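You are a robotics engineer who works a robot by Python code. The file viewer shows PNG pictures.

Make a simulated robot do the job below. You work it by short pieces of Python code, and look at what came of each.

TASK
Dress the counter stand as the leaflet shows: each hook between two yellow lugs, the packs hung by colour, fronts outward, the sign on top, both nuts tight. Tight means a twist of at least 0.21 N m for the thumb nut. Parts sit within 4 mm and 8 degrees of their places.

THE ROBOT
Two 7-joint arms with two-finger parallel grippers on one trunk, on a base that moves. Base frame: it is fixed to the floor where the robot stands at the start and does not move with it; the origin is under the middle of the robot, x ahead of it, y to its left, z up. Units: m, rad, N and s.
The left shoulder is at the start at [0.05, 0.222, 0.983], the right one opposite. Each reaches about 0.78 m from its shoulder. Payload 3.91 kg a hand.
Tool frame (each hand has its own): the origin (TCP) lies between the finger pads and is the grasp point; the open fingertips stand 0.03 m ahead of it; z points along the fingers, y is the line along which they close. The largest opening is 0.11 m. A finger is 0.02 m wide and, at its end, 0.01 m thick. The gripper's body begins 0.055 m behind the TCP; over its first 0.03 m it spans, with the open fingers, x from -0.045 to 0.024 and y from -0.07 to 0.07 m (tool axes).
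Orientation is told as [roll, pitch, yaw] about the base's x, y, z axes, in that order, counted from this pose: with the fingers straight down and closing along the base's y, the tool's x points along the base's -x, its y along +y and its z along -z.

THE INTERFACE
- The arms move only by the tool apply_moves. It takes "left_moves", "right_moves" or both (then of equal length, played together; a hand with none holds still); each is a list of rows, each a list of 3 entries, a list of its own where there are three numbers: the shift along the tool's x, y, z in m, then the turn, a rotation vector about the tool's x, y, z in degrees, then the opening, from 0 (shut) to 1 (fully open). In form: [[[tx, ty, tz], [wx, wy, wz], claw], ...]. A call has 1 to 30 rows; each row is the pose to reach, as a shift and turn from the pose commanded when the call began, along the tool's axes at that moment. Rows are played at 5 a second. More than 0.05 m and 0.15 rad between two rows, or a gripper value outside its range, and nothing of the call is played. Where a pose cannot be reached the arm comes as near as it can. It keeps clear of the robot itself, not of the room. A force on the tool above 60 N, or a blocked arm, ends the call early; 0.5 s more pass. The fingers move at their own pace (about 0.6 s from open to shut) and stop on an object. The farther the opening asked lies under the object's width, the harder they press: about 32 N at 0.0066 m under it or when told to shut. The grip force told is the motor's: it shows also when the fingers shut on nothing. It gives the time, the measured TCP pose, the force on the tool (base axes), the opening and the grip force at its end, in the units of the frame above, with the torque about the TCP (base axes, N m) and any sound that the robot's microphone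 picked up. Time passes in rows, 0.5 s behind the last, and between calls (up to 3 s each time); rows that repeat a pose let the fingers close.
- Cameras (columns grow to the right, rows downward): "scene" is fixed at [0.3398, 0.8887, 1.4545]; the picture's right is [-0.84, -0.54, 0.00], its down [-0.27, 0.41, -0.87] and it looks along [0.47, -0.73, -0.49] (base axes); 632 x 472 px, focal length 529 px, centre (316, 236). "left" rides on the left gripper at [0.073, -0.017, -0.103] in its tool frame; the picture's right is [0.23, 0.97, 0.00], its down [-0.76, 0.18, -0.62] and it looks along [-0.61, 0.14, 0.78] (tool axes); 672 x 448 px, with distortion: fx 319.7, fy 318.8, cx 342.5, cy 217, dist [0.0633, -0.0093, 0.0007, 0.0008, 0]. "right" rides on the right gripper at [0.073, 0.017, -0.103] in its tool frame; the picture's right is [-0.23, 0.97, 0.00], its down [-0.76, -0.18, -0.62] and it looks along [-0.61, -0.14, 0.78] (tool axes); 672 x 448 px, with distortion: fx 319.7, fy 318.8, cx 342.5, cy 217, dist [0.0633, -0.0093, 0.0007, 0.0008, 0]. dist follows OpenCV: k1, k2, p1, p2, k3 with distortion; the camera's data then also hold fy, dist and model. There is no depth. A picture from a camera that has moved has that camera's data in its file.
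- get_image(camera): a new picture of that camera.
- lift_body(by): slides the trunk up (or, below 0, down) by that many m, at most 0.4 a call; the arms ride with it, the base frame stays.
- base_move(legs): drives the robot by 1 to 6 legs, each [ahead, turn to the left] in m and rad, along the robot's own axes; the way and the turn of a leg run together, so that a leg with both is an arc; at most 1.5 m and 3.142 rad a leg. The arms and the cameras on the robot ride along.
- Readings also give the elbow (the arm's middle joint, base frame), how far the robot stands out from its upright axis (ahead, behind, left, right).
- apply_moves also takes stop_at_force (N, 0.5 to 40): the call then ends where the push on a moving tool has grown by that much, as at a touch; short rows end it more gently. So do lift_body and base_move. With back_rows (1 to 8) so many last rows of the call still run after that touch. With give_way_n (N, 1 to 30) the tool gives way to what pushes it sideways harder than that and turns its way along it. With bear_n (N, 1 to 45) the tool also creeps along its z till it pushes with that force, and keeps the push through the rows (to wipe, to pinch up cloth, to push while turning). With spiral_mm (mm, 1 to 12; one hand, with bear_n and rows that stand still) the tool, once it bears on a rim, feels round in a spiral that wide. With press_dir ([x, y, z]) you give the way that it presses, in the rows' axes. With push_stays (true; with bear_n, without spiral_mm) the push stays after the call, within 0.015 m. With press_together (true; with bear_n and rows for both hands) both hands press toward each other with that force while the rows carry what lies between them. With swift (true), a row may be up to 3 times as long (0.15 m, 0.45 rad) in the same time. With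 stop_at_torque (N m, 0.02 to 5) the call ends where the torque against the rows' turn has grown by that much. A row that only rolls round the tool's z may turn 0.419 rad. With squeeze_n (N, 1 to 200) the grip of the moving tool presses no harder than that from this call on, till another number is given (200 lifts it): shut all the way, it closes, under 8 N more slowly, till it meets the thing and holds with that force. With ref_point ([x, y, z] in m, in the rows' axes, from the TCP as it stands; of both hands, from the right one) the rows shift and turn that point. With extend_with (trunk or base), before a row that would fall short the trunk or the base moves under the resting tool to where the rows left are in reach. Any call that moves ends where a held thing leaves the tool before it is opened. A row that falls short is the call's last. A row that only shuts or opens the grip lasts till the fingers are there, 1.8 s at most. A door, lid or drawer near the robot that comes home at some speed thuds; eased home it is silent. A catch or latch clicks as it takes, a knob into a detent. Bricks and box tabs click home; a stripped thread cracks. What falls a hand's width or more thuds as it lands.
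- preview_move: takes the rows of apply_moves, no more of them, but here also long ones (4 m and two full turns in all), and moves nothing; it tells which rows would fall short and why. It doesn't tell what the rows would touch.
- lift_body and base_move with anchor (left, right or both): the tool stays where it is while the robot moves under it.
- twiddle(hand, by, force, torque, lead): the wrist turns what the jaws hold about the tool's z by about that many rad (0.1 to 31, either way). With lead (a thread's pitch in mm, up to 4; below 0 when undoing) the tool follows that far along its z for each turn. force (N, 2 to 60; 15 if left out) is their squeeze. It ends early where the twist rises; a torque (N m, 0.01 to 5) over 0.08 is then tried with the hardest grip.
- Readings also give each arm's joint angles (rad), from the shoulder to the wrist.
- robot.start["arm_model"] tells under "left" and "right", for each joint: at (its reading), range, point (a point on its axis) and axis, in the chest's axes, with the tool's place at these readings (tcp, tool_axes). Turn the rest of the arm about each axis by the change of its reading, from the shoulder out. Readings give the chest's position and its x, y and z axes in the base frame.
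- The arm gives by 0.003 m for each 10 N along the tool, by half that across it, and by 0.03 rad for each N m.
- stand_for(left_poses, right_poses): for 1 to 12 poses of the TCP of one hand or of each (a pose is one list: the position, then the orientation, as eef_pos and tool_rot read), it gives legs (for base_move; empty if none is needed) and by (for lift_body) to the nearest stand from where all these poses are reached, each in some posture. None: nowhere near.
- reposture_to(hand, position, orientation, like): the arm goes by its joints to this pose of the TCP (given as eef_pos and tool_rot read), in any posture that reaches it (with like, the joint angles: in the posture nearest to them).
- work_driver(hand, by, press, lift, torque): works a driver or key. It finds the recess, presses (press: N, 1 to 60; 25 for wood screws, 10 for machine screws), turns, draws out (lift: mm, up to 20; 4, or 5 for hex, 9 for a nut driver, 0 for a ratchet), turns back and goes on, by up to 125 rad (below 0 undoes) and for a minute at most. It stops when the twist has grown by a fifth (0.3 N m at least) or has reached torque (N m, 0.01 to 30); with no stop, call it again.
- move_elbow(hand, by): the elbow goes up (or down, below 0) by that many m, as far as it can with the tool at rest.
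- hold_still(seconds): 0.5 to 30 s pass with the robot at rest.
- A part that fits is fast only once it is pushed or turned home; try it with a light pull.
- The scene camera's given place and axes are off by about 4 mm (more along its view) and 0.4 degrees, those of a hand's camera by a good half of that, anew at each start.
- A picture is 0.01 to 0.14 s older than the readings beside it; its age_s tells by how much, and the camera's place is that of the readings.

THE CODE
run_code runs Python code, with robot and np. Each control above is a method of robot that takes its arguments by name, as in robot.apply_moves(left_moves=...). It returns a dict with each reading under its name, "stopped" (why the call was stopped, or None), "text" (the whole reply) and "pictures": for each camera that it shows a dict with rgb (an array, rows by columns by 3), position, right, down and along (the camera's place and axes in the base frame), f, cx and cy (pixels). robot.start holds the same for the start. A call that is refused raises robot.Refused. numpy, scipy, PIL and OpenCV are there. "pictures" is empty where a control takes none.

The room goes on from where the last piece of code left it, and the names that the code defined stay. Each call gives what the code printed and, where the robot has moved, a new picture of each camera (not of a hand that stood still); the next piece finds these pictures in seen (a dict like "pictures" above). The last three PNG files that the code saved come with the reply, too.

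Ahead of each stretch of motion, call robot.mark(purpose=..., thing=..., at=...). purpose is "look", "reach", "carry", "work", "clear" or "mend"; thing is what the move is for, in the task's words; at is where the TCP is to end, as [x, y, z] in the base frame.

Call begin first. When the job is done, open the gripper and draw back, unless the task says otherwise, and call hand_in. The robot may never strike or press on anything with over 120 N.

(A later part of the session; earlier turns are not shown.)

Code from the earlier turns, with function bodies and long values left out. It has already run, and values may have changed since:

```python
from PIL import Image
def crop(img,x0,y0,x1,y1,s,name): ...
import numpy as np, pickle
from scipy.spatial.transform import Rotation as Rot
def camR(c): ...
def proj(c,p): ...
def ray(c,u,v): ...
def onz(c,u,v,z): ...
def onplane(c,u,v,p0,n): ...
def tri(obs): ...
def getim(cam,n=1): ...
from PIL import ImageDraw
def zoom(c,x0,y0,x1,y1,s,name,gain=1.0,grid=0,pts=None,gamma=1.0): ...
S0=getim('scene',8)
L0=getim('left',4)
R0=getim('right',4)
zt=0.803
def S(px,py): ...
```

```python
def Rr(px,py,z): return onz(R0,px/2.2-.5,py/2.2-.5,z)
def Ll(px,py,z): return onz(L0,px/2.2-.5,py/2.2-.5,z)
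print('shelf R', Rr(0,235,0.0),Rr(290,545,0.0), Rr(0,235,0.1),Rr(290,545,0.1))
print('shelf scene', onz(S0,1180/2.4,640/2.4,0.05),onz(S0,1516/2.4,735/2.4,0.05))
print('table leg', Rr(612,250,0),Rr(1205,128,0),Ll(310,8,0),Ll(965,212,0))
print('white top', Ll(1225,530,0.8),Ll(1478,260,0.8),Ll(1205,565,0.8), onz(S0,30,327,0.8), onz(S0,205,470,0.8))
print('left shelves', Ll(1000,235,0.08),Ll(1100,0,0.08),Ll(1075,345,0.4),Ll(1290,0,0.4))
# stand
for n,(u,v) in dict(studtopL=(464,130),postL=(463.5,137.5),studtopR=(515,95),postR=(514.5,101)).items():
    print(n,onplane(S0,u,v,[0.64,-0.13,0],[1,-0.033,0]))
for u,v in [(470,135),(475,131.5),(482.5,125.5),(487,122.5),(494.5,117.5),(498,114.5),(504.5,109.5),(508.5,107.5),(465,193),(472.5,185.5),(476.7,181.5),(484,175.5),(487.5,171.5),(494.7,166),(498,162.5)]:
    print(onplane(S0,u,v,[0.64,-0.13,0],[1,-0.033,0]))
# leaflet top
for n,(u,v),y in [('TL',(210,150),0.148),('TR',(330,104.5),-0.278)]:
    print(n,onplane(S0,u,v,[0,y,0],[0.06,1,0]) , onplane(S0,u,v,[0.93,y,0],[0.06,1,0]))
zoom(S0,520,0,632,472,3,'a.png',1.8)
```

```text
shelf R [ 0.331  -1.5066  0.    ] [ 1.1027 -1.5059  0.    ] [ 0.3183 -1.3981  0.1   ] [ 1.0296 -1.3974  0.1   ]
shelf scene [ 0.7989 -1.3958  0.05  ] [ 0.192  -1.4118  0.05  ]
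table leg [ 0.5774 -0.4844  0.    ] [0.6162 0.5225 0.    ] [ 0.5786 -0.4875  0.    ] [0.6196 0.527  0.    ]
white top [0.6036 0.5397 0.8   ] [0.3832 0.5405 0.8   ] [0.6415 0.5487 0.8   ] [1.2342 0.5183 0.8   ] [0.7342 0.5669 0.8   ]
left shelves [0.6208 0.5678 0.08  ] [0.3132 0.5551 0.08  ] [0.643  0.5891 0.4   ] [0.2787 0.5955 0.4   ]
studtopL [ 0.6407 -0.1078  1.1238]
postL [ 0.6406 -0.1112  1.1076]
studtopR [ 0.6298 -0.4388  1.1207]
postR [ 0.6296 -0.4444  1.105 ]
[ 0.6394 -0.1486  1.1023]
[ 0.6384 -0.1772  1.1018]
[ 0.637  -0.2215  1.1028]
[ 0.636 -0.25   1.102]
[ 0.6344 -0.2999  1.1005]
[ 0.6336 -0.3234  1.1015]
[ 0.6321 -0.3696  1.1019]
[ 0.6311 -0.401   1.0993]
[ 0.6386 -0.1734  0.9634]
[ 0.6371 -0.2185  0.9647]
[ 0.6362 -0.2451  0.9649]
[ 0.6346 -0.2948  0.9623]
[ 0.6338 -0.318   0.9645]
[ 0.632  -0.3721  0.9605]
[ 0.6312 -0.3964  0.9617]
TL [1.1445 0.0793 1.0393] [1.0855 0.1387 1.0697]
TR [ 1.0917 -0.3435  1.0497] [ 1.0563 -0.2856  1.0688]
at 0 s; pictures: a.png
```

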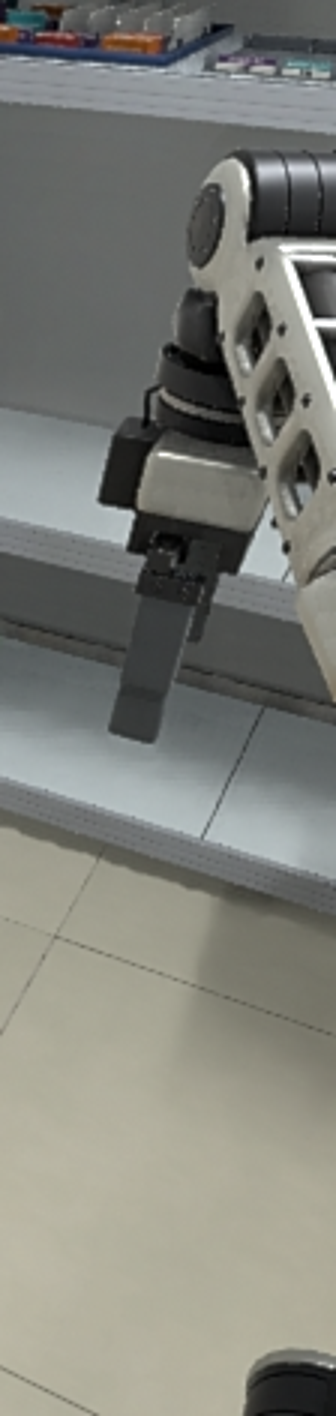

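```python
AM=robot.start['arm_model']
R0tool=np.diag([-1.,1,-1])
def rpy2R(rpy): return Rot.from_euler('xyz',rpy).as_matrix()@R0tool
def R2rpy(R): return Rot.from_matrix(R@R0tool.T).as_euler('xyz')
def rotv(a,t):
    a=np.asarray(a,float); K=np.array([[0,-a[2],a[1]],[a[2],0,-a[0]],[-a[1],a[0],0]]); return np.eye(3)+np.sin(t)*K+(1-np.cos(t))*K@K
_M={h:dict(at=np.array(AM[h]['at']),pt=np.array(AM[h]['point']),ax=np.array([np.array(a)/np.linalg.norm(a) for a in AM[h]['axis']]),tcp=np.array(AM[h]['tcp']),R=np.array(AM[h]['tool_axes']).T,rng=np.array(AM[h]['range'])) for h in AM}
def fk(h,q):
    m=_M[h]; R=np.eye(3); t=np.zeros(3); pts=[];axs=[]
    for i in range(7):
        p=R@m['pt'][i]+t; a=R@m['ax'][i]; pts.append(p); axs.append(a)
        Ri=rotv(a,q[i]-m['at'][i]); R=Ri@R; t=Ri@(t-p)+p
    return R@m['tcp']+t, R@m['R'], np.array(pts), np.array(axs)
for q in ([0,0,0,0,0,0,0],[1.57,0,0,0,0,0,0],[0,1.57,0,0,0,0,0],[0,0,0,1.57,0,0,0]):
    p,R,pts,axs=fk('left',q); print(q,p,'\n',R,'\n',pts[3],pts[5])
p,R,pts,axs=fk('left',np.zeros(7)); print(pts,axs)
r=robot.preview_move(left_moves=[[[0,0,0.1],[0,0,0],1]]); print(r)
r=robot.stand_for(left_poses=[[1.16,0.19,0.87,0,0,0]]); print(r)
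r=robot.stand_for(left_poses=[[1.03,0.44,0.87,0,-0.7,0]]); print(r)
```

```text
[0, 0, 0, 0, 0, 0, 0] [ 0.0502  0.2223 -0.7756] 
 [[-1.     -0.      0.0002]
 [-0.      1.      0.    ]
 [-0.0002  0.     -1.    ]] 
 [ 0.07    0.2223 -0.2977] [ 0.0501  0.2222 -0.5856]
[1.57, 0, 0, 0, 0, 0, 0] [ 0.8256  0.2223 -0.0005] 
 [[-0.0006 -0.      1.    ]
 [-0.      1.      0.    ]
 [-1.     -0.     -0.0006]] 
 [0.3477 0.2223 0.0198] [ 0.6356  0.2222 -0.0003]
[0, 1.57, 0, 0, 0, 0, 0] [ 0.0501  0.9978 -0.0005] 
 [[-1.     -0.0001  0.0001]
 [ 0.0001  0.0008  1.    ]
 [-0.0001  1.     -0.0008]] 
 [ 0.07    0.5199 -0.0002] [ 0.0501  0.8078 -0.0004]
[0, 0, 0, 1.57, 0, 0, 0] [ 0.5479  0.2223 -0.3179] 
 [[-0.0006 -0.      1.    ]
 [-0.      1.      0.    ]
 [-1.     -0.     -0.0006]] 
 [ 0.07    0.2223 -0.2977] [ 0.3579  0.2222 -0.3178]
[[ 0.05    0.1578  0.    ]
 [ 0.05    0.2222  0.    ]
 [ 0.05    0.2222 -0.0893]
 [ 0.07    0.2223 -0.2977]
 [ 0.0501  0.2223 -0.3898]
 [ 0.0501  0.2222 -0.5856]
 [ 0.0501  0.2223 -0.6406]] [[ 0.     -1.      0.    ]
 [ 1.      0.      0.0001]
 [-0.0001  0.      1.    ]
 [ 0.     -1.      0.    ]
 [-0.0001 -0.      1.    ]
 [ 0.     -1.     -0.    ]
 [-0.0002 -0.      1.    ]]
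{'stopped': None, 'text': 'every row is in reach', 'every row is in reach': '', 'pictures': {}}
{'stopped': None, 'text': 'legs: None\nby: None', 'legs': None, 'by': None, 'pictures': {}}
{'stopped': None, 'text': 'legs: [[0.0, 0.785], [0.3182, 0.0], [0.0, -1.833]]\nby: 0.0', 'legs': [[0.0, 0.785], [0.3182, 0.0], [0.0, -1.833]], 'by': 0.0, 'pictures': {}}
at 0 s; pictures: scene
```

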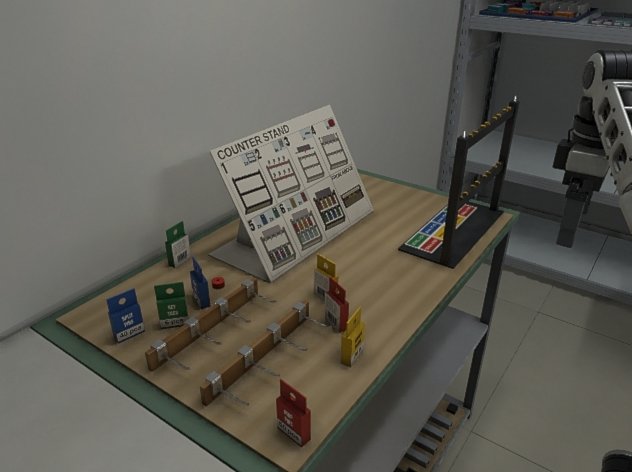

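```python
def legs_end(legs,x=0,y=0,h=0):
    for d,t in legs:
        if abs(t)<1e-6: x+=d*np.cos(h); y+=d*np.sin(h)
        else:
            r=d/t; x+=r*(np.sin(h+t)-np.sin(h)); y-=r*(np.cos(h+t)-np.cos(h)); h+=t
    return np.array([x,y,np.degrees(h)])
for pose in ([1.16,0.19,0.87,0,-0.8,0],[1.16,0.19,0.87,0,-1.2,0],[1.05,0.0,0.87,0,0,0],[1.0,0.0,0.87,0,0,0],[0.95,0.0,0.87,0,0,0],[1.15,-0.3,0.87,0,0,0],[1.03,0.43,0.87,0,-0.3,0],[0.69,-0.385,0.945,0,-0.5,np.pi],[0.69,-0.385,0.9,0,-1.2,np.pi],[0.69,-0.16,0.9,0,-1.2,np.pi]):
    r=robot.stand_for(left_poses=[pose]); print(pose, r['legs'], r['by'], None if r['legs'] is None else legs_end(r['legs']))
print(rpy2R([0,-0.8,0]))
```

```text
[1.16, 0.19, 0.87, 0, -0.8, 0] None None None
[1.16, 0.19, 0.87, 0, -1.2, 0] [[0.0, 0.321], [0.2372, 0.0], [0.0, -1.368]] 0.0 [  0.2251   0.0748 -59.9887]
[1.05, 0.0, 0.87, 0, 0, 0] None None None
[1.0, 0.0, 0.87, 0, 0, 0] [[0.0, 0.321], [0.2372, 0.0], [0.0, -1.892]] 0.1 [  0.2251   0.0748 -90.0117]
[0.95, 0.0, 0.87, 0, 0, 0] [[0.0, -0.321], [0.2372, 0.0], [0.0, -0.726]] 0.1 [  0.2251  -0.0748 -59.9887]
[1.15, -0.3, 0.87, 0, 0, 0] [[0.0, -0.833], [1.115, 0.0], [0.0, 0.833]] 0.0 [ 0.75  -0.825  0.   ]
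[1.03, 0.43, 0.87, 0, -0.3, 0] [[0.0, 0.785], [0.3182, 0.0], [0.0, -1.833]] 0.0 [  0.2251   0.2249 -60.046 ]
[0.69, -0.385, 0.945, 0, -0.5, 3.141592653589793] [[0.0, -1.03], [0.4373, 0.0], [0.0, 0.506]] 0.0 [  0.2251  -0.3749 -30.023 ]
[0.69, -0.385, 0.9, 0, -1.2, 3.141592653589793] [[0.0, -0.927], [0.375, 0.0], [0.0, -0.12]] 0.0 [  0.2251  -0.2999 -59.9887]
[0.69, -0.16, 0.9, 0, -1.2, 3.141592653589793] [[0.0, -0.321], [0.2372, 0.0], [0.0, -0.726]] 0.0 [  0.2251  -0.0748 -59.9887]
[[-0.6967  0.      0.7174]
 [ 0.      1.      0.    ]
 [-0.7174  0.     -0.6967]]
at 0 s; pictures: scene
```

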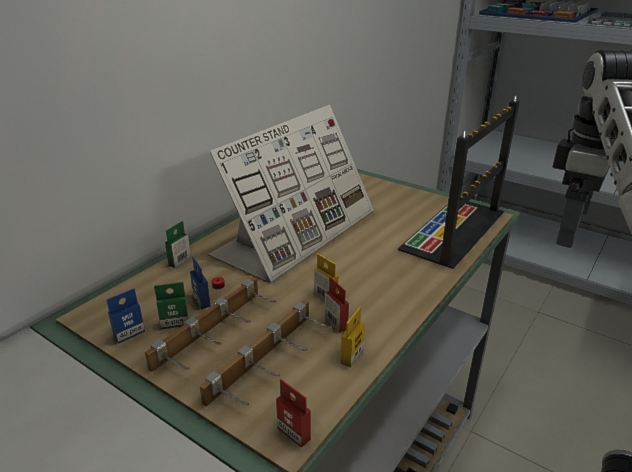

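```python
def Rx(t): c,s=np.cos(t),np.sin(t); return np.array([[1,0,0],[0,c,-s],[0,s,c]])
def Ry(t): c,s=np.cos(t),np.sin(t); return np.array([[c,0,s],[0,1,0],[-s,0,c]])
def Rz(t): c,s=np.cos(t),np.sin(t); return np.array([[c,-s,0],[s,c,0],[0,0,1]])
SH=np.array([0.05,0.2222,0]); UA=np.array([0.02,0,-0.2977]); FA=np.array([-0.02,0,-0.2879]); RNG=_M['left']['rng']
def fkL(q):
    R3=Ry(-q[0])@Rx(q[1])@Rz(q[2]); E=SH+R3@UA; R4=R3@Ry(-q[3]); W=E+R4@FA
    R5=R4@Rz(q[4]); R=R5@Ry(-q[5])@Rz(q[6])@R0tool
    return W+0.19*R[:,2],R,E,W,R3,R4,R5
q=np.array(AM['left']['at']); print(fkL(q)[:2],AM['left']['tcp'])
def wrap(a): return (a+np.pi)%(2*np.pi)-np.pi
def ikL(p,R,sw):
    # chest frame; sw: swivel angle, 0 = elbow up, + toward left/out
    W=p-0.19*R[:,2]; d=W-SH; D=np.linalg.norm(d)
    la,lb=np.linalg.norm(UA),np.linalg.norm(FA); c=(D*D-la*la-lb*lb)/(2*la*lb)
    if abs(c)>1: return []
    q4=np.arccos(c)+np.arctan2(.02,.2977)+np.arctan2(.02,.2879)
    w=UA+Ry(-q4)@FA; w/=np.linalg.norm(w); e=UA-w*(UA@w); e/=np.linalg.norm(e)
    u=d/D; up=np.array([0,0,1.])-u*u[2]; up/=np.linalg.norm(up); lf=np.cross(up,u)
    ew=np.cos(sw)*up+np.sin(sw)*lf
    R3=np.array([u,ew,np.cross(u,ew)]).T@np.array([w,e,np.cross(w,e)])
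    out=[]
    z=R3[:,2]
    for q2 in (np.arcsin(np.clip(-z[1],-1,1)),np.pi-np.arcsin(np.clip(-z[1],-1,1))):
        c2=np.cos(q2); q1=np.arctan2(-z[0]/c2,z[2]/c2)
        M=(Ry(-q1)@Rx(q2)).T@R3; q3=np.arctan2(M[1,0],M[0,0])
        N=(R3@Ry(-q4)).T@R@R0tool.T
        for s in (1,-1):
            q6=s*np.arccos(np.clip(N[2,2],-1,1)); q5=np.arctan2(-N[1,2]*s,-N[0,2]*s)
            K=(Rz(q5)@Ry(-q6)).T@N; q7=np.arctan2(K[1,0],K[0,0])
            q=np.array([q1,q2,q3,q4,q5,q6,q7])
            if np.all(q>=RNG[:,0]-0.01) and np.all(q<=RNG[:,1]+0.01): out.append(q)
    return out
def swivel(q):
    p,R,E,W=fkL(q)[:4]; u=(W-SH)/np.linalg.norm(W-SH); up=np.array([0,0,1.])-u*u[2]; up/=np.linalg.norm(up); lf=np.cross(up,u)
    return np.arctan2((E-SH)@lf,(E-SH)@up)
p,R=fkL(q)[:2]; print(np.degrees(swivel(q)),ikL(p,R,swivel(q)),q)
def w2c(B,p,R):
    Rb=Rz(B[2]); return Rb.T@(np.array(p)-[B[0],B[1],B[3]]),Rb.T@R
def c2w(B,p): return Rz(B[2])@p+[B[0],B[1],B[3]]
def toolR(yaw,tilt,flip=False):
    # tool leans so that it points along horizontal direction yaw; camera below/behind unless flip
    R=Rz(yaw)@Ry(-tilt)@R0tool
    return R@Rz(np.pi) if flip else R
def margin(q): return np.min(np.minimum(q-RNG[:,0],RNG[:,1]-q))
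def segd(a,b,pts):
    ab=b-a; t=np.clip((pts-a)@ab/(ab@ab),0,1); return np.min(np.linalg.norm(pts-(a+t[:,None]*ab),axis=1))
def line(a,b,n=20): return np.linspace(a,b,n)
OB_frame=np.vstack([line([.64,-.11,.8],[.64,-.11,1.13]),line([.63,-.44,.8],[.63,-.44,1.13]),line([.64,-.11,1.105],[.63,-.44,1.105])])
OB_pr=np.vstack([line([.64,y,1.085],[.72,y,1.09],5) for y in(-.163,-.236,-.311,-.385)])
OB_sign=np.vstack([line([.64,-.145,z],[.63,-.405,z]) for z in (1.13,1.16,1.19)])
OB_leaf=np.vstack([line([.936+t*.15,.148,.8+t*.27],[.91+t*.15,-.28,.8+t*.27]) for t in np.linspace(0,1,10)])
def armclear(B,q,ob):
    p,R,E,W=fkL(q)[:4]; S=c2w(B,SH);E=c2w(B,E);W=c2w(B,W)
    return min(segd(S,E,ob)-0.055,segd(E,W,ob)-0.05,E[2]-0.06-0.9)
def feas(B,p,R,ob,mc=0.02,mm=0.08):
    pc,Rc=w2c(B,p,R); o=[]
    for sw in range(-90,181,10):
        for q in ikL(pc,Rc,np.radians(sw)):
            cl=armclear(B,q,ob)
            if cl>mc and margin(q)>mm and q[3]>0.45: o.append((sw,cl,q))
    return o
d2r=np.radians
poses={'r1far':([.90,.445,.83],toolR(0,d2r(30))),'r1near':([.90,.22,.83],toolR(0,d2r(30))),'r2far':([.81,.45,.85],toolR(0,0)),'r2near':([.81,.23,.85],toolR(0,0)),
 'lowL':([.68,-.163,.95],toolR(np.pi,d2r(30))),'lowR':([.675,-.385,.95],toolR(np.pi,d2r(30))),'upL':([.64,-.163,1.11],toolR(np.pi,0)),'upR':([.63,-.385,1.11],toolR(np.pi,0))}
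ob=np.vstack([OB_frame,OB_leaf])
for h in(-30,-45,-60,-75):
  for y0 in(-0.15,-0.1,-0.05,0.0,0.05):
    for z in(1.16,1.23):
        B=(0.26,y0,d2r(h),z); res=[]
        for k,(p,R) in poses.items():
            o=feas(B,p,R,ob); res.append('--' if not o else '%d..%d'%(min(a[0] for a in o),max(a[0] for a in o)))
        if '--' not in res: print(h,y0,z,res)
```

```text
(array([0.388 , 0.1122, 0.13  ]), array([[-1.    , -0.0019,  0.0004],
       [-0.0019,  1.    , -0.0009],
       [-0.0004, -0.0009, -1.    ]])) [0.388, 0.1121, 0.13]
79.67018190975959 [array([ 2.3056,  0.4417, -1.5343,  1.3737, -0.9407,  2.0099, -2.0494]), array([ 2.3056,  0.4417, -1.5343,  1.3737,  2.2009, -2.0099,  1.0922])] [ 2.3056  0.4417 -1.5343  1.3738 -0.9407  2.0099 -2.0494]
-45 -0.1 1.16 ['-20..180', '-90..120', '-90..180', '-90..120', '40..110', '40..50', '50..100', '30..90']
-45 -0.05 1.23 ['-10..180', '-90..140', '-90..180', '-90..140', '60..120', '40..60', '50..100', '30..110']
-60 -0.05 1.16 ['-70..180', '-90..120', '-70..180', '-90..120', '-50..110', '50..60', '50..100', '40..90']
-60 0.0 1.16 ['-50..140', '-90..110', '-90..150', '-90..120', '-50..120', '-40..50', '50..100', '40..90']
-60 0.0 1.23 ['-50..180', '-90..140', '50..180', '-90..140', '-50..120', '-50..80', '50..100', '40..110']
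-75 0.0 1.16 ['-90..180', '-90..110', '-90..180', '-90..120', '-60..110', '-50..60', '50..100', '60..90']
-75 0.05 1.16 ['-90..140', '-90..110', '-90..150', '-90..120', '-60..120', '-40..60', '50..100', '50..90']
-75 0.05 1.23 ['-90..180', '-90..130', '-90..180', '-90..140', '-70..120', '-60..90', '40..100', '50..110']
at 0 s; pictures: none, as the robot has not moved
```

```python
for z in (0.1,0.2,0.3,0.4,0.6,0.9): print(z,onz(S0,620,455,z))
zoom(S0,560,420,632,472,12,'a.png',3.0)
for pose in ([1.0,0.0,0.87,0,0,0],[1.02,0.0,0.87,0,0,0],[1.03,0.0,0.87,0,0,0],[1.04,0.0,0.87,0,0,0],[0.85,0.0,0.87,0,0,0],[0.9,0.3,0.87,0,0,0],[0.8,0.3,0.87,0,0,0],[1.0,0.55,0.87,0,0,0],[0.9,0.6,0.87,0,0,0],[0.9,0.7,0.87,0,0,0]):
    r=robot.stand_for(left_poses=[pose]); print(pose, r['by'], None if r['legs'] is None else legs_end(r['legs']))
for pose in ([1.0,0.0,0.87,0,0,0],[1.1,-0.2,0.87,0,0,0],[1.1,-0.1,0.87,0,-0.8,np.pi/2]):
    r=robot.stand_for(right_poses=[pose]); print(pose, r['by'], None if r['legs'] is None else legs_end(r['legs']))
```

```text
0.1 [ 0.1476 -0.4911  0.1   ]
0.2 [ 0.1618 -0.3892  0.2   ]
0.3 [ 0.176  -0.2874  0.3   ]
0.4 [ 0.1902 -0.1855  0.4   ]
0.6 [0.2186 0.0182 0.6   ]
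0.9 [0.2611 0.3238 0.9   ]
[1.0, 0.0, 0.87, 0, 0, 0] 0.1 [  0.2251   0.0748 -90.0117]
[1.02, 0.0, 0.87, 0, 0, 0] None None
[1.03, 0.0, 0.87, 0, 0, 0] None None
[1.04, 0.0, 0.87, 0, 0, 0] None None
[0.85, 0.0, 0.87, 0, 0, 0] 0.1 [  0.225   -0.15   -29.9657]
[0.9, 0.3, 0.87, 0, 0, 0] 0.0 [  0.225    0.15   -59.9887]
[0.8, 0.3, 0.87, 0, 0, 0] 0.1 [  0.2251   0.0748 -15.0115]
[1.0, 0.55, 0.87, 0, 0, 0] None None
[0.9, 0.6, 0.87, 0, 0, 0] 0.0 [  0.2251   0.2249 -60.046 ]
[0.9, 0.7, 0.87, 0, 0, 0] None None
[1.0, 0.0, 0.87, 0, 0, 0] 0.1 [ 0.2251 -0.0748 90.0117]
[1.1, -0.2, 0.87, 0, 0, 0] None None
[1.1, -0.1, 0.87, 0, -0.8, 1.5707963267948966] 0.0 [ 0.8253 -0.8247 90.0117]
at 0 s; pictures: scene, a.png
```

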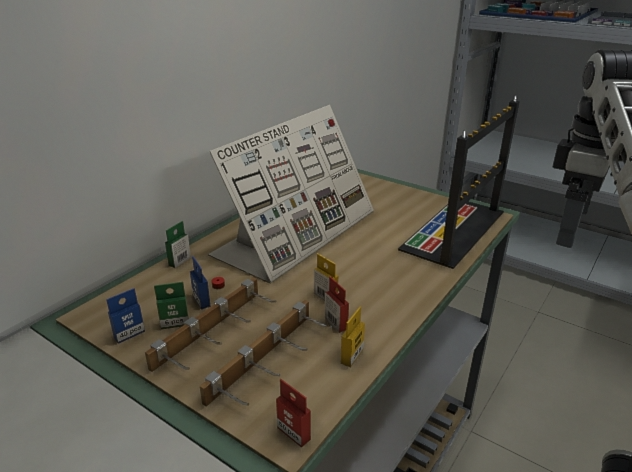

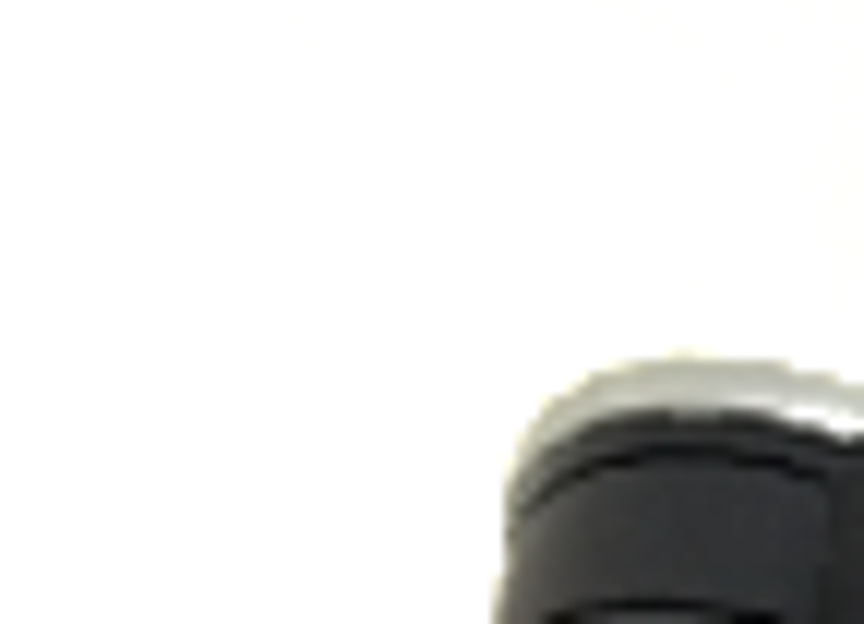

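```python
for h in(-50,-60,-70):
  for y0 in(-0.075,-0.04,0.0,0.04):
    for z in(1.16,1.2,1.23):
        B=(0.23,y0,d2r(h),z); res=[]
        for k,(p,R) in poses.items():
            o=feas(B,p,R,ob); res.append('--' if not o else '%d..%d'%(min(a[0] for a in o),max(a[0] for a in o)))
        if res.count('--')<2: print(h,y0,z,res)
print(proj(S0,[0.2566,0.3312,1.1685]),proj(S0,[0.2,-0.2,0.3]),proj(S0,[0.3,0,0.3]),proj(S0,[0.5,0,0.3]))
```

```text
-50 -0.04 1.16 ['-90..180', '-90..120', '-90..180', '-90..120', '-40..110', '--', '50..100', '40..90']
-50 -0.04 1.2 ['-20..180', '-90..130', '-90..180', '-90..130', '40..120', '40..40', '50..100', '40..100']
-50 -0.04 1.23 ['--', '-90..140', '-20..180', '-90..150', '-50..120', '-40..50', '50..100', '40..110']
-50 0.0 1.16 ['-90..140', '-90..120', '-90..150', '-90..120', '50..120', '--', '60..100', '30..100']
-50 0.0 1.2 ['-90..180', '-90..130', '-90..180', '-90..130', '60..120', '--', '50..100', '40..110']
-50 0.0 1.23 ['-10..180', '-90..140', '-90..180', '-90..150', '60..120', '--', '50..100', '40..110']
-50 0.04 1.2 ['-90..150', '-90..130', '-90..180', '-90..130', '50..120', '--', '50..100', '40..130']
-50 0.04 1.23 ['-90..180', '-90..140', '-90..180', '-90..140', '50..130', '--', '50..100', '40..130']
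-60 -0.04 1.16 ['-70..180', '-90..120', '-70..180', '-90..120', '-60..110', '-40..50', '50..100', '40..90']
-60 -0.04 1.2 ['--', '-90..130', '-90..180', '-90..140', '-60..120', '-50..60', '50..100', '50..100']
-60 0.0 1.16 ['40..150', '-90..120', '-80..180', '-90..120', '-60..110', '--', '50..100', '40..90']
-60 0.0 1.2 ['-50..180', '-90..130', '40..180', '-90..130', '-60..120', '-40..50', '50..100', '40..100']
-60 0.0 1.23 ['-60..180', '-90..140', '-50..180', '-90..150', '-60..120', '-50..60', '50..100', '40..110']
-60 0.04 1.16 ['-90..130', '-90..110', '-90..140', '-90..120', '-50..120', '--', '50..100', '40..100']
-60 0.04 1.2 ['-30..180', '-90..130', '-90..180', '-90..130', '-60..120', '--', '50..100', '40..110']
-60 0.04 1.23 ['-30..180', '-90..140', '-40..180', '-90..140', '-60..120', '--', '50..100', '40..110']
-70 0.0 1.16 ['-90..180', '-90..120', '-90..180', '-90..120', '-60..110', '-40..50', '50..100', '50..90']
-70 0.0 1.2 ['--', '-90..130', '-90..180', '-90..130', '-60..120', '-50..70', '50..100', '50..100']
-70 0.04 1.16 ['-70..140', '-90..110', '-70..170', '-90..120', '-60..120', '--', '50..100', '50..90']
-70 0.04 1.2 ['-70..180', '-90..130', '-70..180', '-90..130', '-60..120', '-40..50', '40..100', '50..100']
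-70 0.04 1.23 ['-80..180', '-90..140', '-70..180', '-90..140', '-60..120', '-50..60', '40..100', '50..110']
[703.5635 277.1775] [604.7163 475.9781] [543.565  520.4429] [458.3809 477.7365]
at 0 s; pictures: none, as the robot has not moved
```

```python
ST={}
def upd(r):
    global ST
    for k,v in r.items():
        if k not in('pictures','text'): ST[k]=v
    return r
def show(r,h='left'):
    print('stop',r.get('stopped'),'| pos',r.get(h+'_eef_pos'),'rot',r.get(h+'_tool_rot'),'F',r.get(h+'_ft_force'),'T',r.get(h+'_wrist_torque'),'w',r.get(h+'_gripper_width'),r.get(h+'_gripper_force'),'q',r.get(h+'_joint angles'),'elb',r.get(h+'_elbow'))
    known=('stopped','text','clock','pictures','trunk travel left (down, up)','robot x, y, heading','stands out','chest position','chest axes')
    for k,v in r.items():
        if k not in known and not k.startswith('left_') and not k.startswith('right_'): print('   ',k,':',v)
robot.mark(purpose='reach',thing='hooks',at=[0.615,0.113,1.35])
r=upd(robot.lift_body(by=0.235)); print(r['text'])
r=upd(robot.base_move(legs=[[0.23,0.0]])); print(r['text'])
L1=getim('left',4); R1=getim('right',4)
zoom(L1,0,0,672,320,2.2,'b.png',1.5,50)
zoom(R1,0,0,672,320,2.2,'c.png',1.5,50)
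```

```text
clock: 3.4
left_eef_pos: [0.3875, 0.1116, 1.3467]
left_tool_rot: [0.0, 0.0, 0.002]
left_ft_force: [1.2, 0.2, -0.9]
left_wrist_torque: [0.01, 0.01, 0.02]
left_gripper_width: 0.1098
left_gripper_force: 0.1
left_joint angles: [2.304, 0.443, -1.534, 1.377, -0.942, 2.009, -2.047]
left_elbow: [0.2539, 0.3316, 1.4042]
right_eef_pos: [0.243, -0.1358, 1.4085]
right_tool_rot: [0.002, -0.001, 0.001]
right_ft_force: [1.2, 0.3, 0.4]
right_wrist_torque: [-0.03, 0.02, -0.03]
right_gripper_width: 0.1101
right_gripper_force: 0.0
right_joint angles: [2.791, 0.581, -1.737, 1.606, -0.487, 2.007, -1.943]
right_elbow: [0.143, -0.3666, 1.4596]
trunk travel left (down, up): [-0.46, 0.022]
robot x, y, heading: [-0.0024, 0.0027, 0.003]
stands out: [0.434, 0.293, 0.395, 0.435]
chest position: [0.0012, 0.0008, 1.2181]
chest axes: [[1.0, 0.0, -0.0002], [0.0, 1.0, 0.0], [0.0002, 0.0, 1.0]]
clock: 5.5
left_eef_pos: [0.6193, 0.1143, 1.348]
left_tool_rot: [0.0, 0.001, 0.005]
left_ft_force: [-0.7, 0.7, -0.7]
left_wrist_torque: [-0.01, -0.01, 0.0]
left_gripper_width: 0.1098
left_gripper_force: 0.1
left_joint angles: [2.304, 0.442, -1.532, 1.375, -0.942, 2.011, -2.049]
left_elbow: [0.4856, 0.3355, 1.402]
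right_eef_pos: [0.4755, -0.1356, 1.4088]
right_tool_rot: [0.001, -0.001, 0.003]
right_ft_force: [0.6, 0.4, 0.6]
right_wrist_torque: [0.0, 0.01, 0.0]
right_gripper_width: 0.1101
right_gripper_force: 0.0
right_joint angles: [2.791, 0.579, -1.735, 1.6, -0.487, 2.011, -1.944]
right_elbow: [0.3756, -0.369, 1.4617]
trunk travel left (down, up): [-0.46, 0.023]
robot x, y, heading: [0.2306, 0.0019, 0.008]
stands out: [0.434, 0.293, 0.395, 0.434]
chest position: [0.2322, -0.0003, 1.218]
chest axes: [[1.0, 0.0037, -0.0005], [-0.0037, 1.0, 0.0], [0.0005, 0.0, 1.0]]
at 5 s; pictures: scene, right, left, b.png, c.png
```

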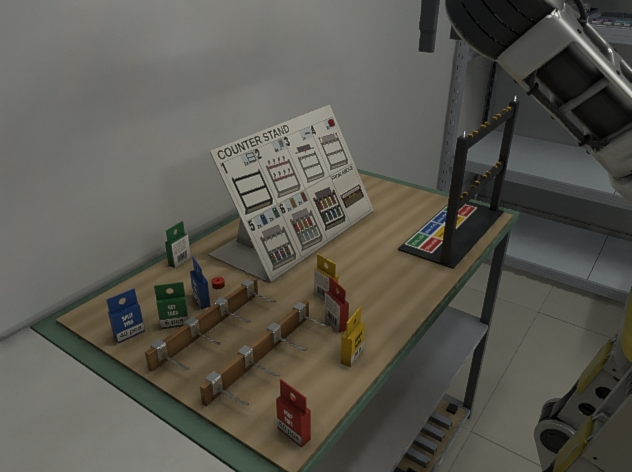

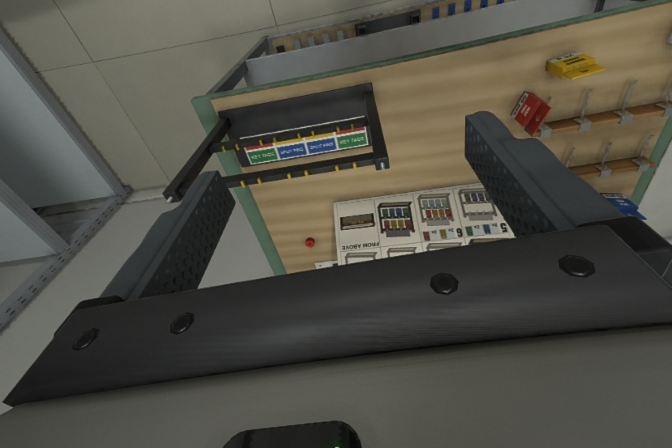

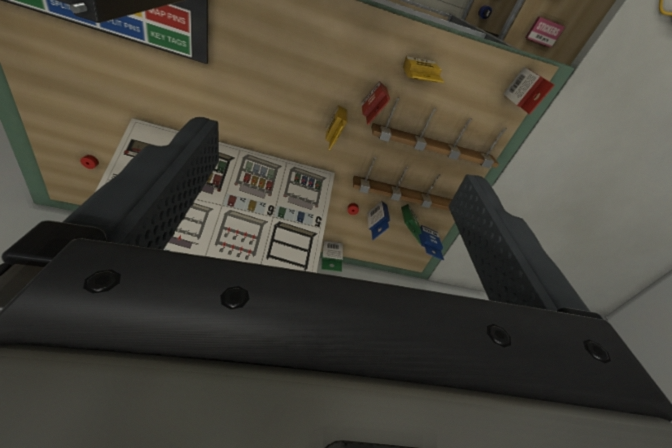

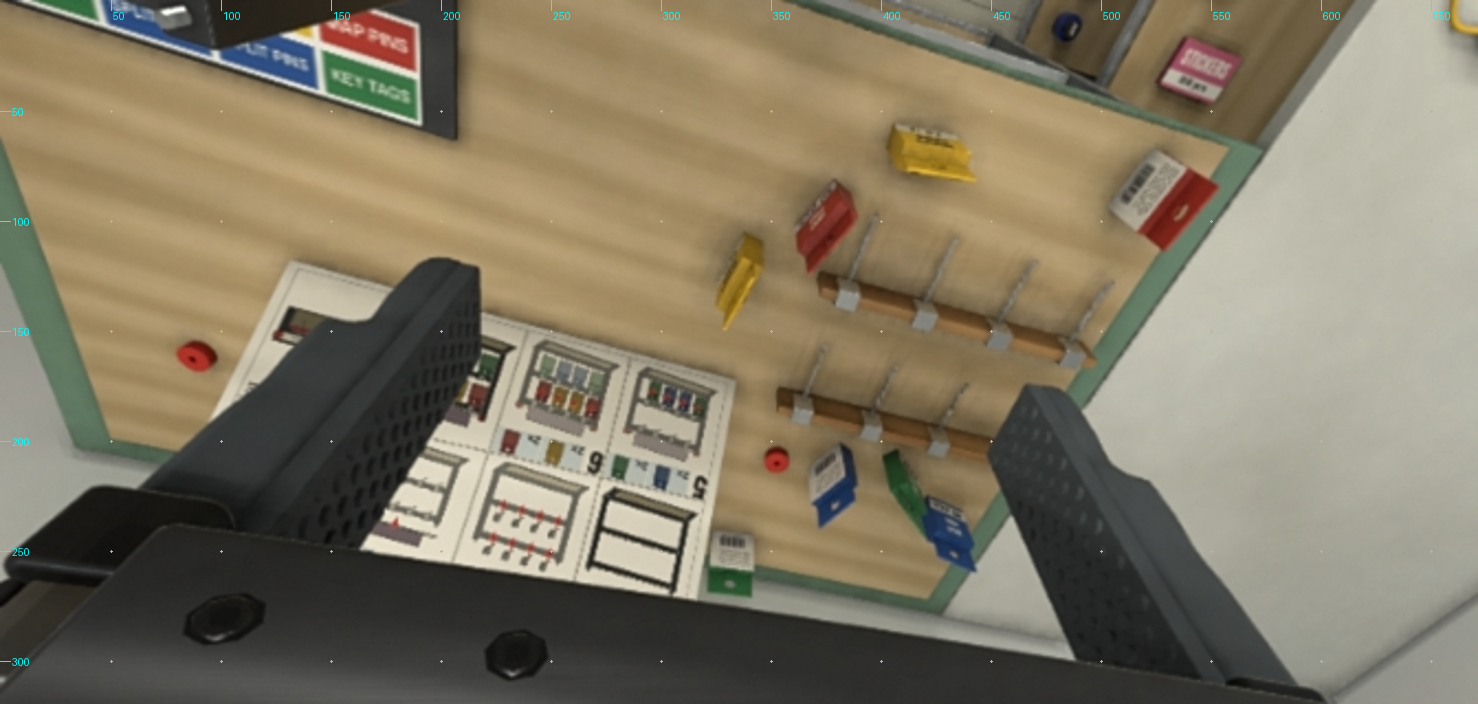

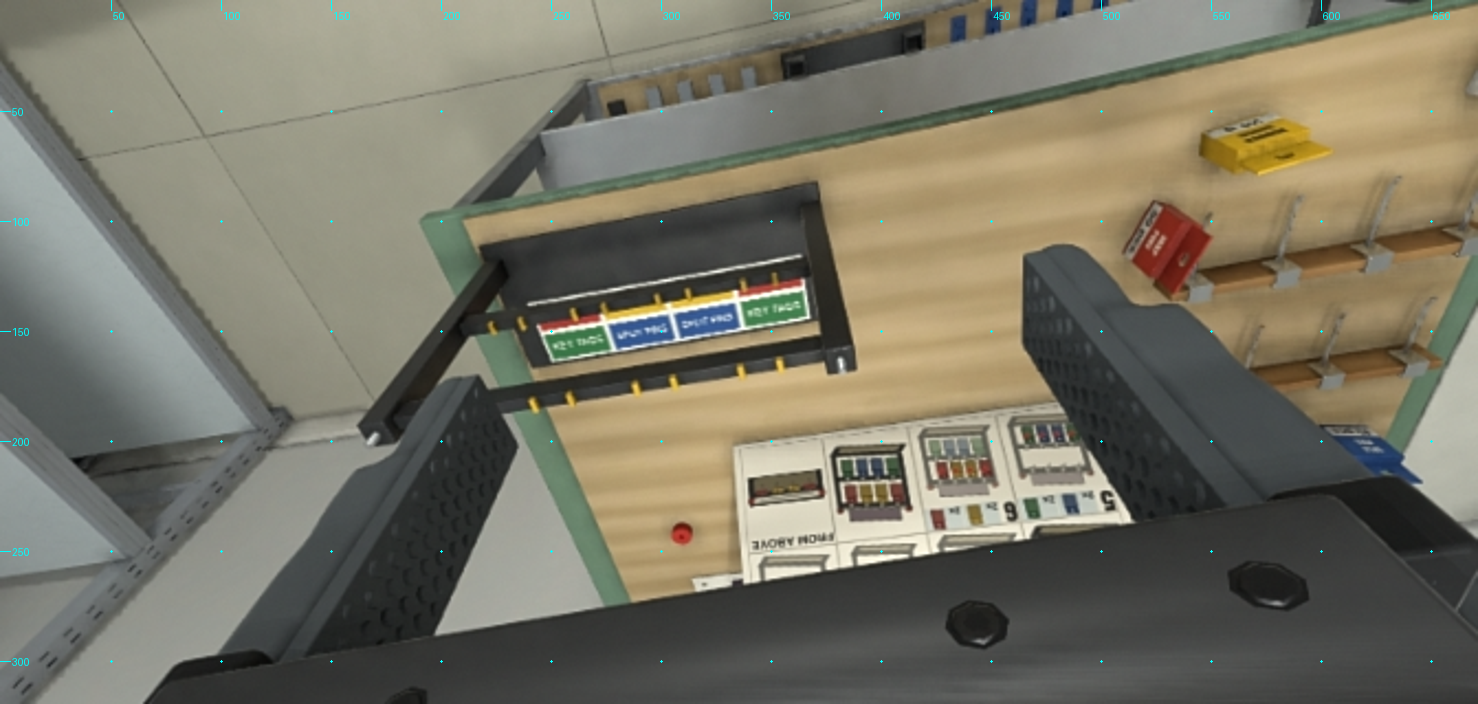

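```python
zoom(R1,150,70,400,220,6,'a.png',1.6,10)
zoom(R1,290,170,500,280,7,'b.png',1.2,10)
zoom(L1,310,40,560,280,5,'c.png',1.6,10)
def a22(px,py): return px/2.2-.5,py/2.2-.5
print('nut2',tri([(L1,*a22(193,357)),(R1,*a22(682,535))]))
print('studL',tri([(L1,*a22(165,19)),(R1,*a22(842,369)),(S0,464,130)]))
print('corner',tri([(L1,*a22(457,138)),(S0,398,248.5)]))
print('corner',tri([(R1,*a22(817,184)),(S0,453,267),(R0,401,238)]))
print('leaf',tri([(L1,*a22(291,262)),(R1,*a22(733,447))]))
print('sign', onz(R1,*a22(693,578),0.805))
```

```text
nut2 (array([ 1.0185, -0.3617,  0.8117]), [array([-0.1,  0.2]), array([ 0. , -0.2])])
studL (array([ 0.6367, -0.1137,  1.1192]), [array([-0.4,  3. ]), array([1.4, 2.6]), array([2.7, 1.8])])
corner (array([ 0.749 , -0.1031,  0.8191]), [array([0.7, 3.1]), array([2. , 0.7])])
corner (array([ 0.6147, -0.1059,  0.8093]), [array([0.3, 2. ]), array([2.5, 2.4]), array([0.1, 2. ])])
leaf (array([ 0.8971, -0.2601,  0.8019]), [array([-0.1,  0.2]), array([ 0.1, -0.2])])
sign [ 1.1104 -0.3732  0.805 ]
at 5 s; pictures: a.png, b.png, c.png
```

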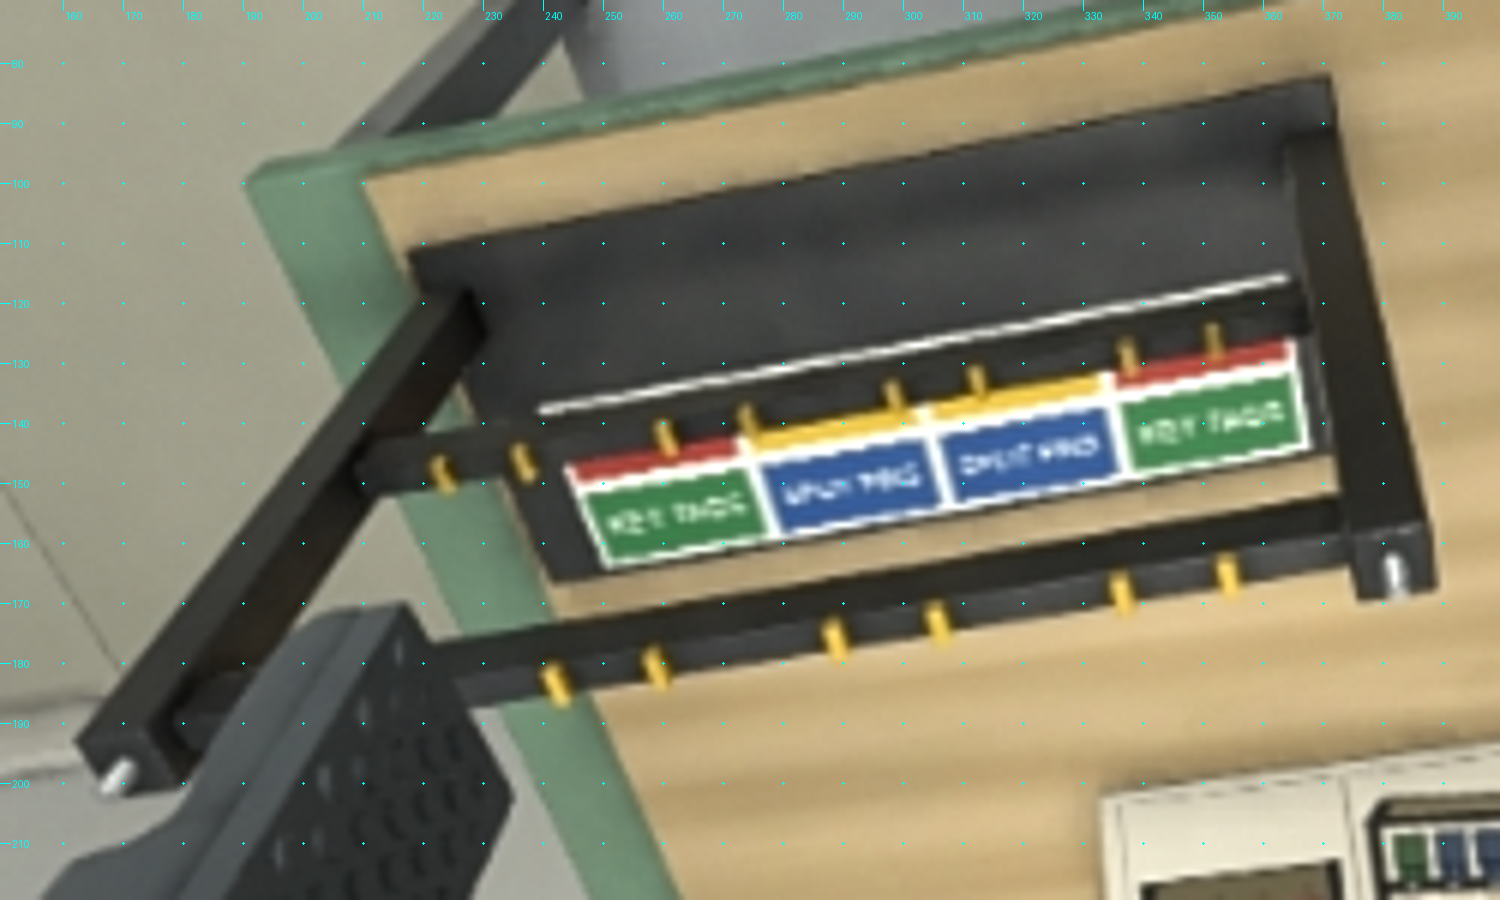

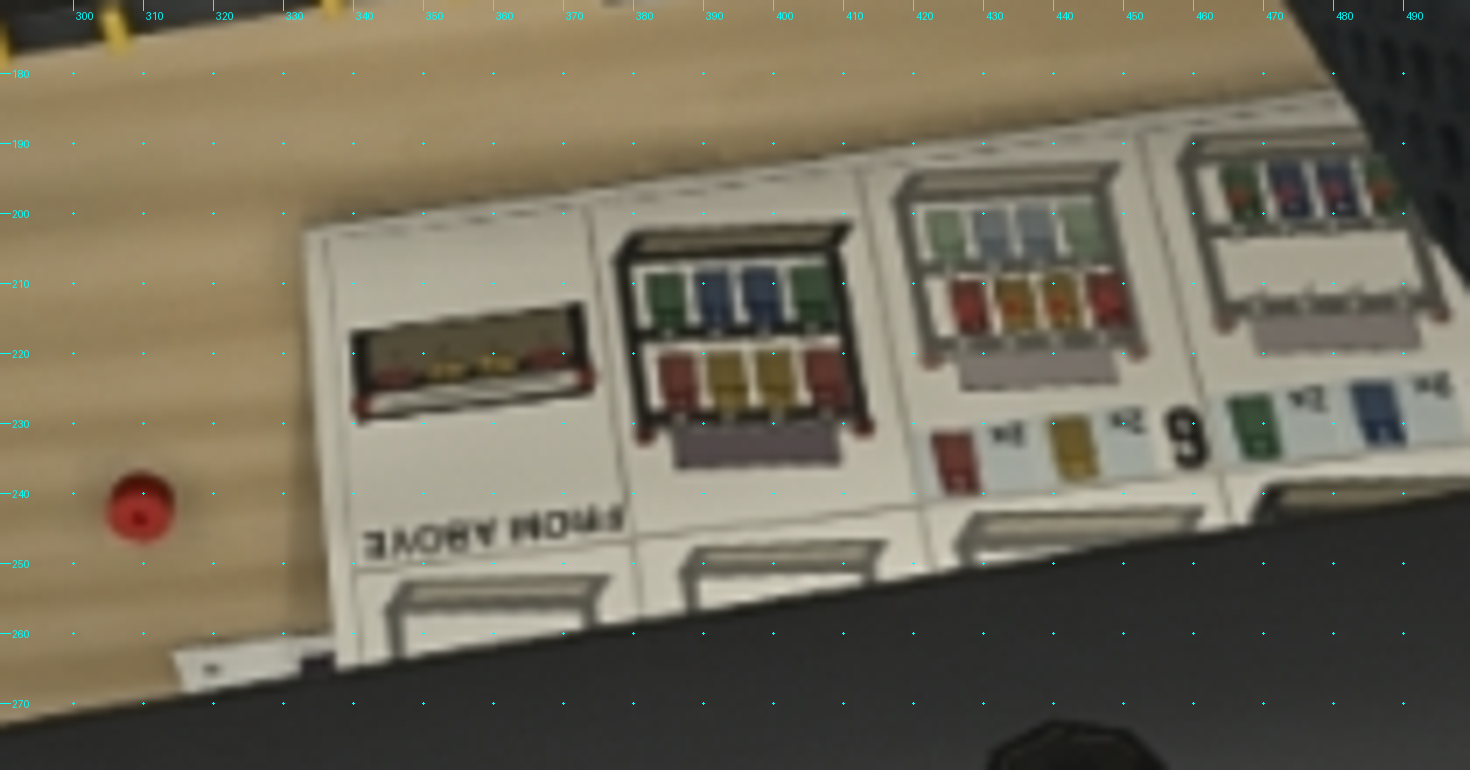

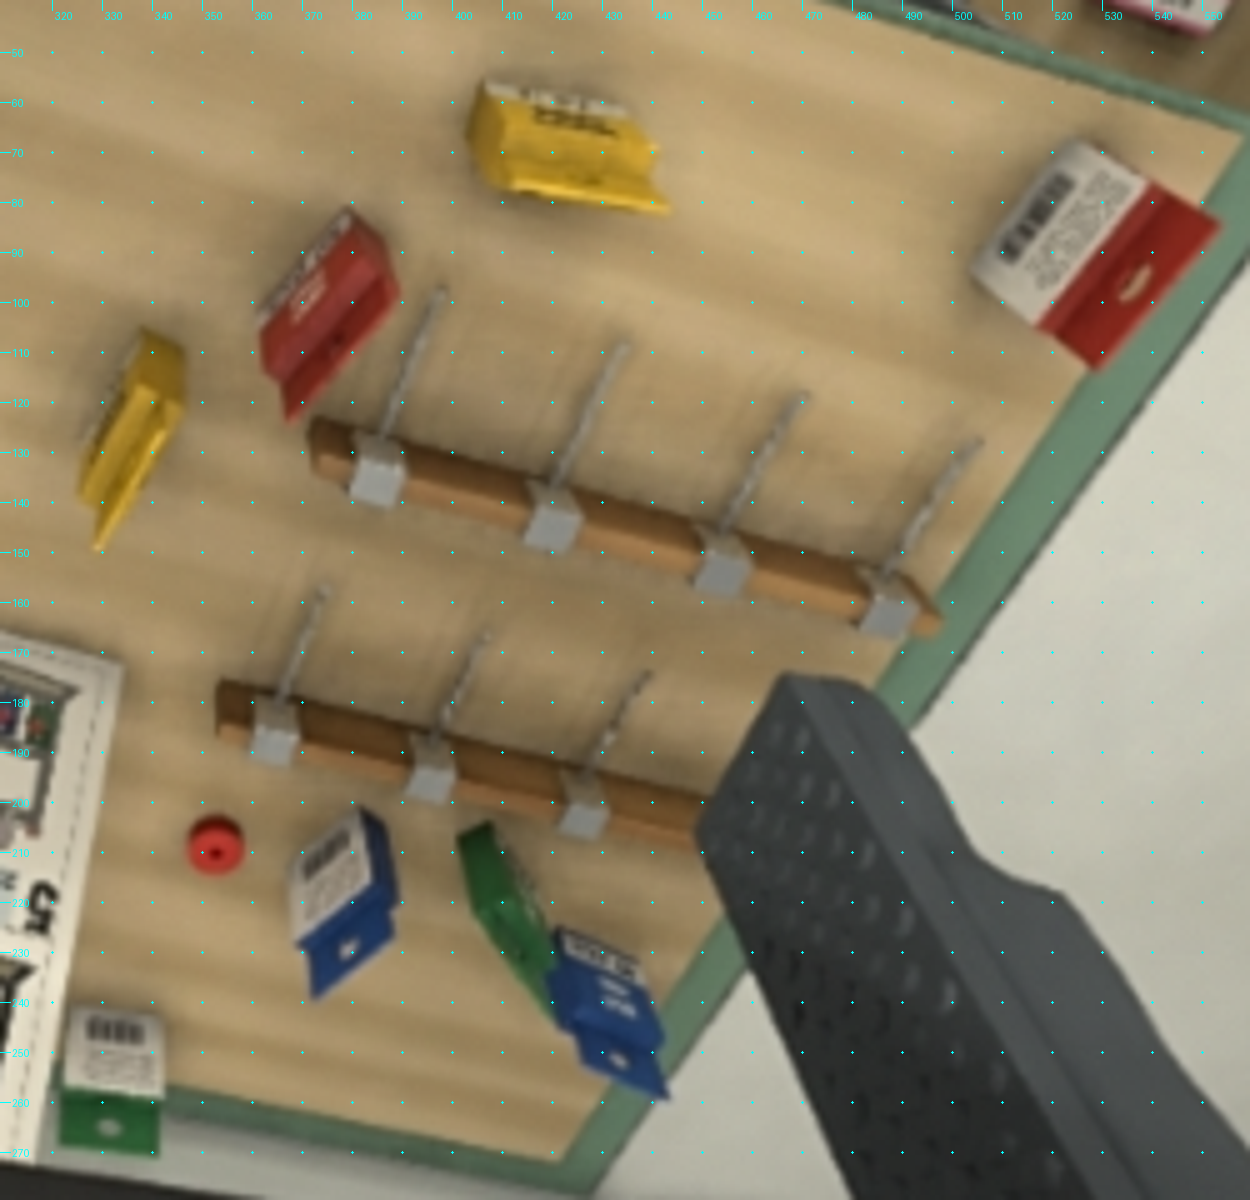

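```python
def toolpose(r,h='left'): return np.array(r[h+'_eef_pos'],float),rpy2R(r[h+'_tool_rot'])
pl,Rl=toolpose(ST); pr,Rr_=toolpose(ST,'right')
print(Rl.T@(L1['position']-pl), camR(L1)@Rl)
print(Rr_.T@(R1['position']-pr), camR(R1)@Rr_)
print({k:v for k,v in L1.items() if k!='rgb'})
def fingerpts(w):
    return np.array([[x,s*w/2,z] for s in(-1,1) for x in(-.01,.01) for z in(0.03,0.0,-0.02)])
pts=proj(L1,fingerpts(0.1098)@Rl.T+pl)
zoom(L1,130,100,250,260,7,'a.png',2.2,10,pts)
zoom(L1,430,160,550,320,7,'b.png',2.2,10,pts)
print(pts)
```

```text
[ 0.0749 -0.0161 -0.1022] [[ 0.2266  0.9739  0.0004]
 [-0.7611  0.1773 -0.624 ]
 [-0.6077  0.1412  0.7815]]
[ 0.0743  0.017  -0.1039] [[-0.2273  0.9738  0.0005]
 [-0.7621 -0.1777 -0.6226]
 [-0.6062 -0.1418  0.7826]]
{'position': array([0.5446, 0.0978, 1.4503]), 'right': array([-0.2315,  0.9728, -0.0002]), 'down': array([0.7608, 0.1811, 0.6232]), 'along': array([ 0.6062,  0.1442, -0.7821]), 'f': 319.7, 'cx': 342.5, 'cy': 217.0, 'fy': 318.8, 'dist': array([ 0.0633, -0.0093,  0.0007,  0.0008,  0.    ]), 'model': 'radial', 'age_s': 0.093}
[[219.5288 163.6686]
 [196.314  201.5406]
 [174.9745 235.9038]
 [218.9124 122.9601]
 [193.2719 156.6328]
 [169.036  188.0273]
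 [440.0304 206.6972]
 [456.479  247.5164]
 [471.1576 283.4848]
 [457.7031 173.7945]
 [478.8542 212.5248]
 [498.1711 247.4251]]
at 5 s; pictures: a.png, b.png
```

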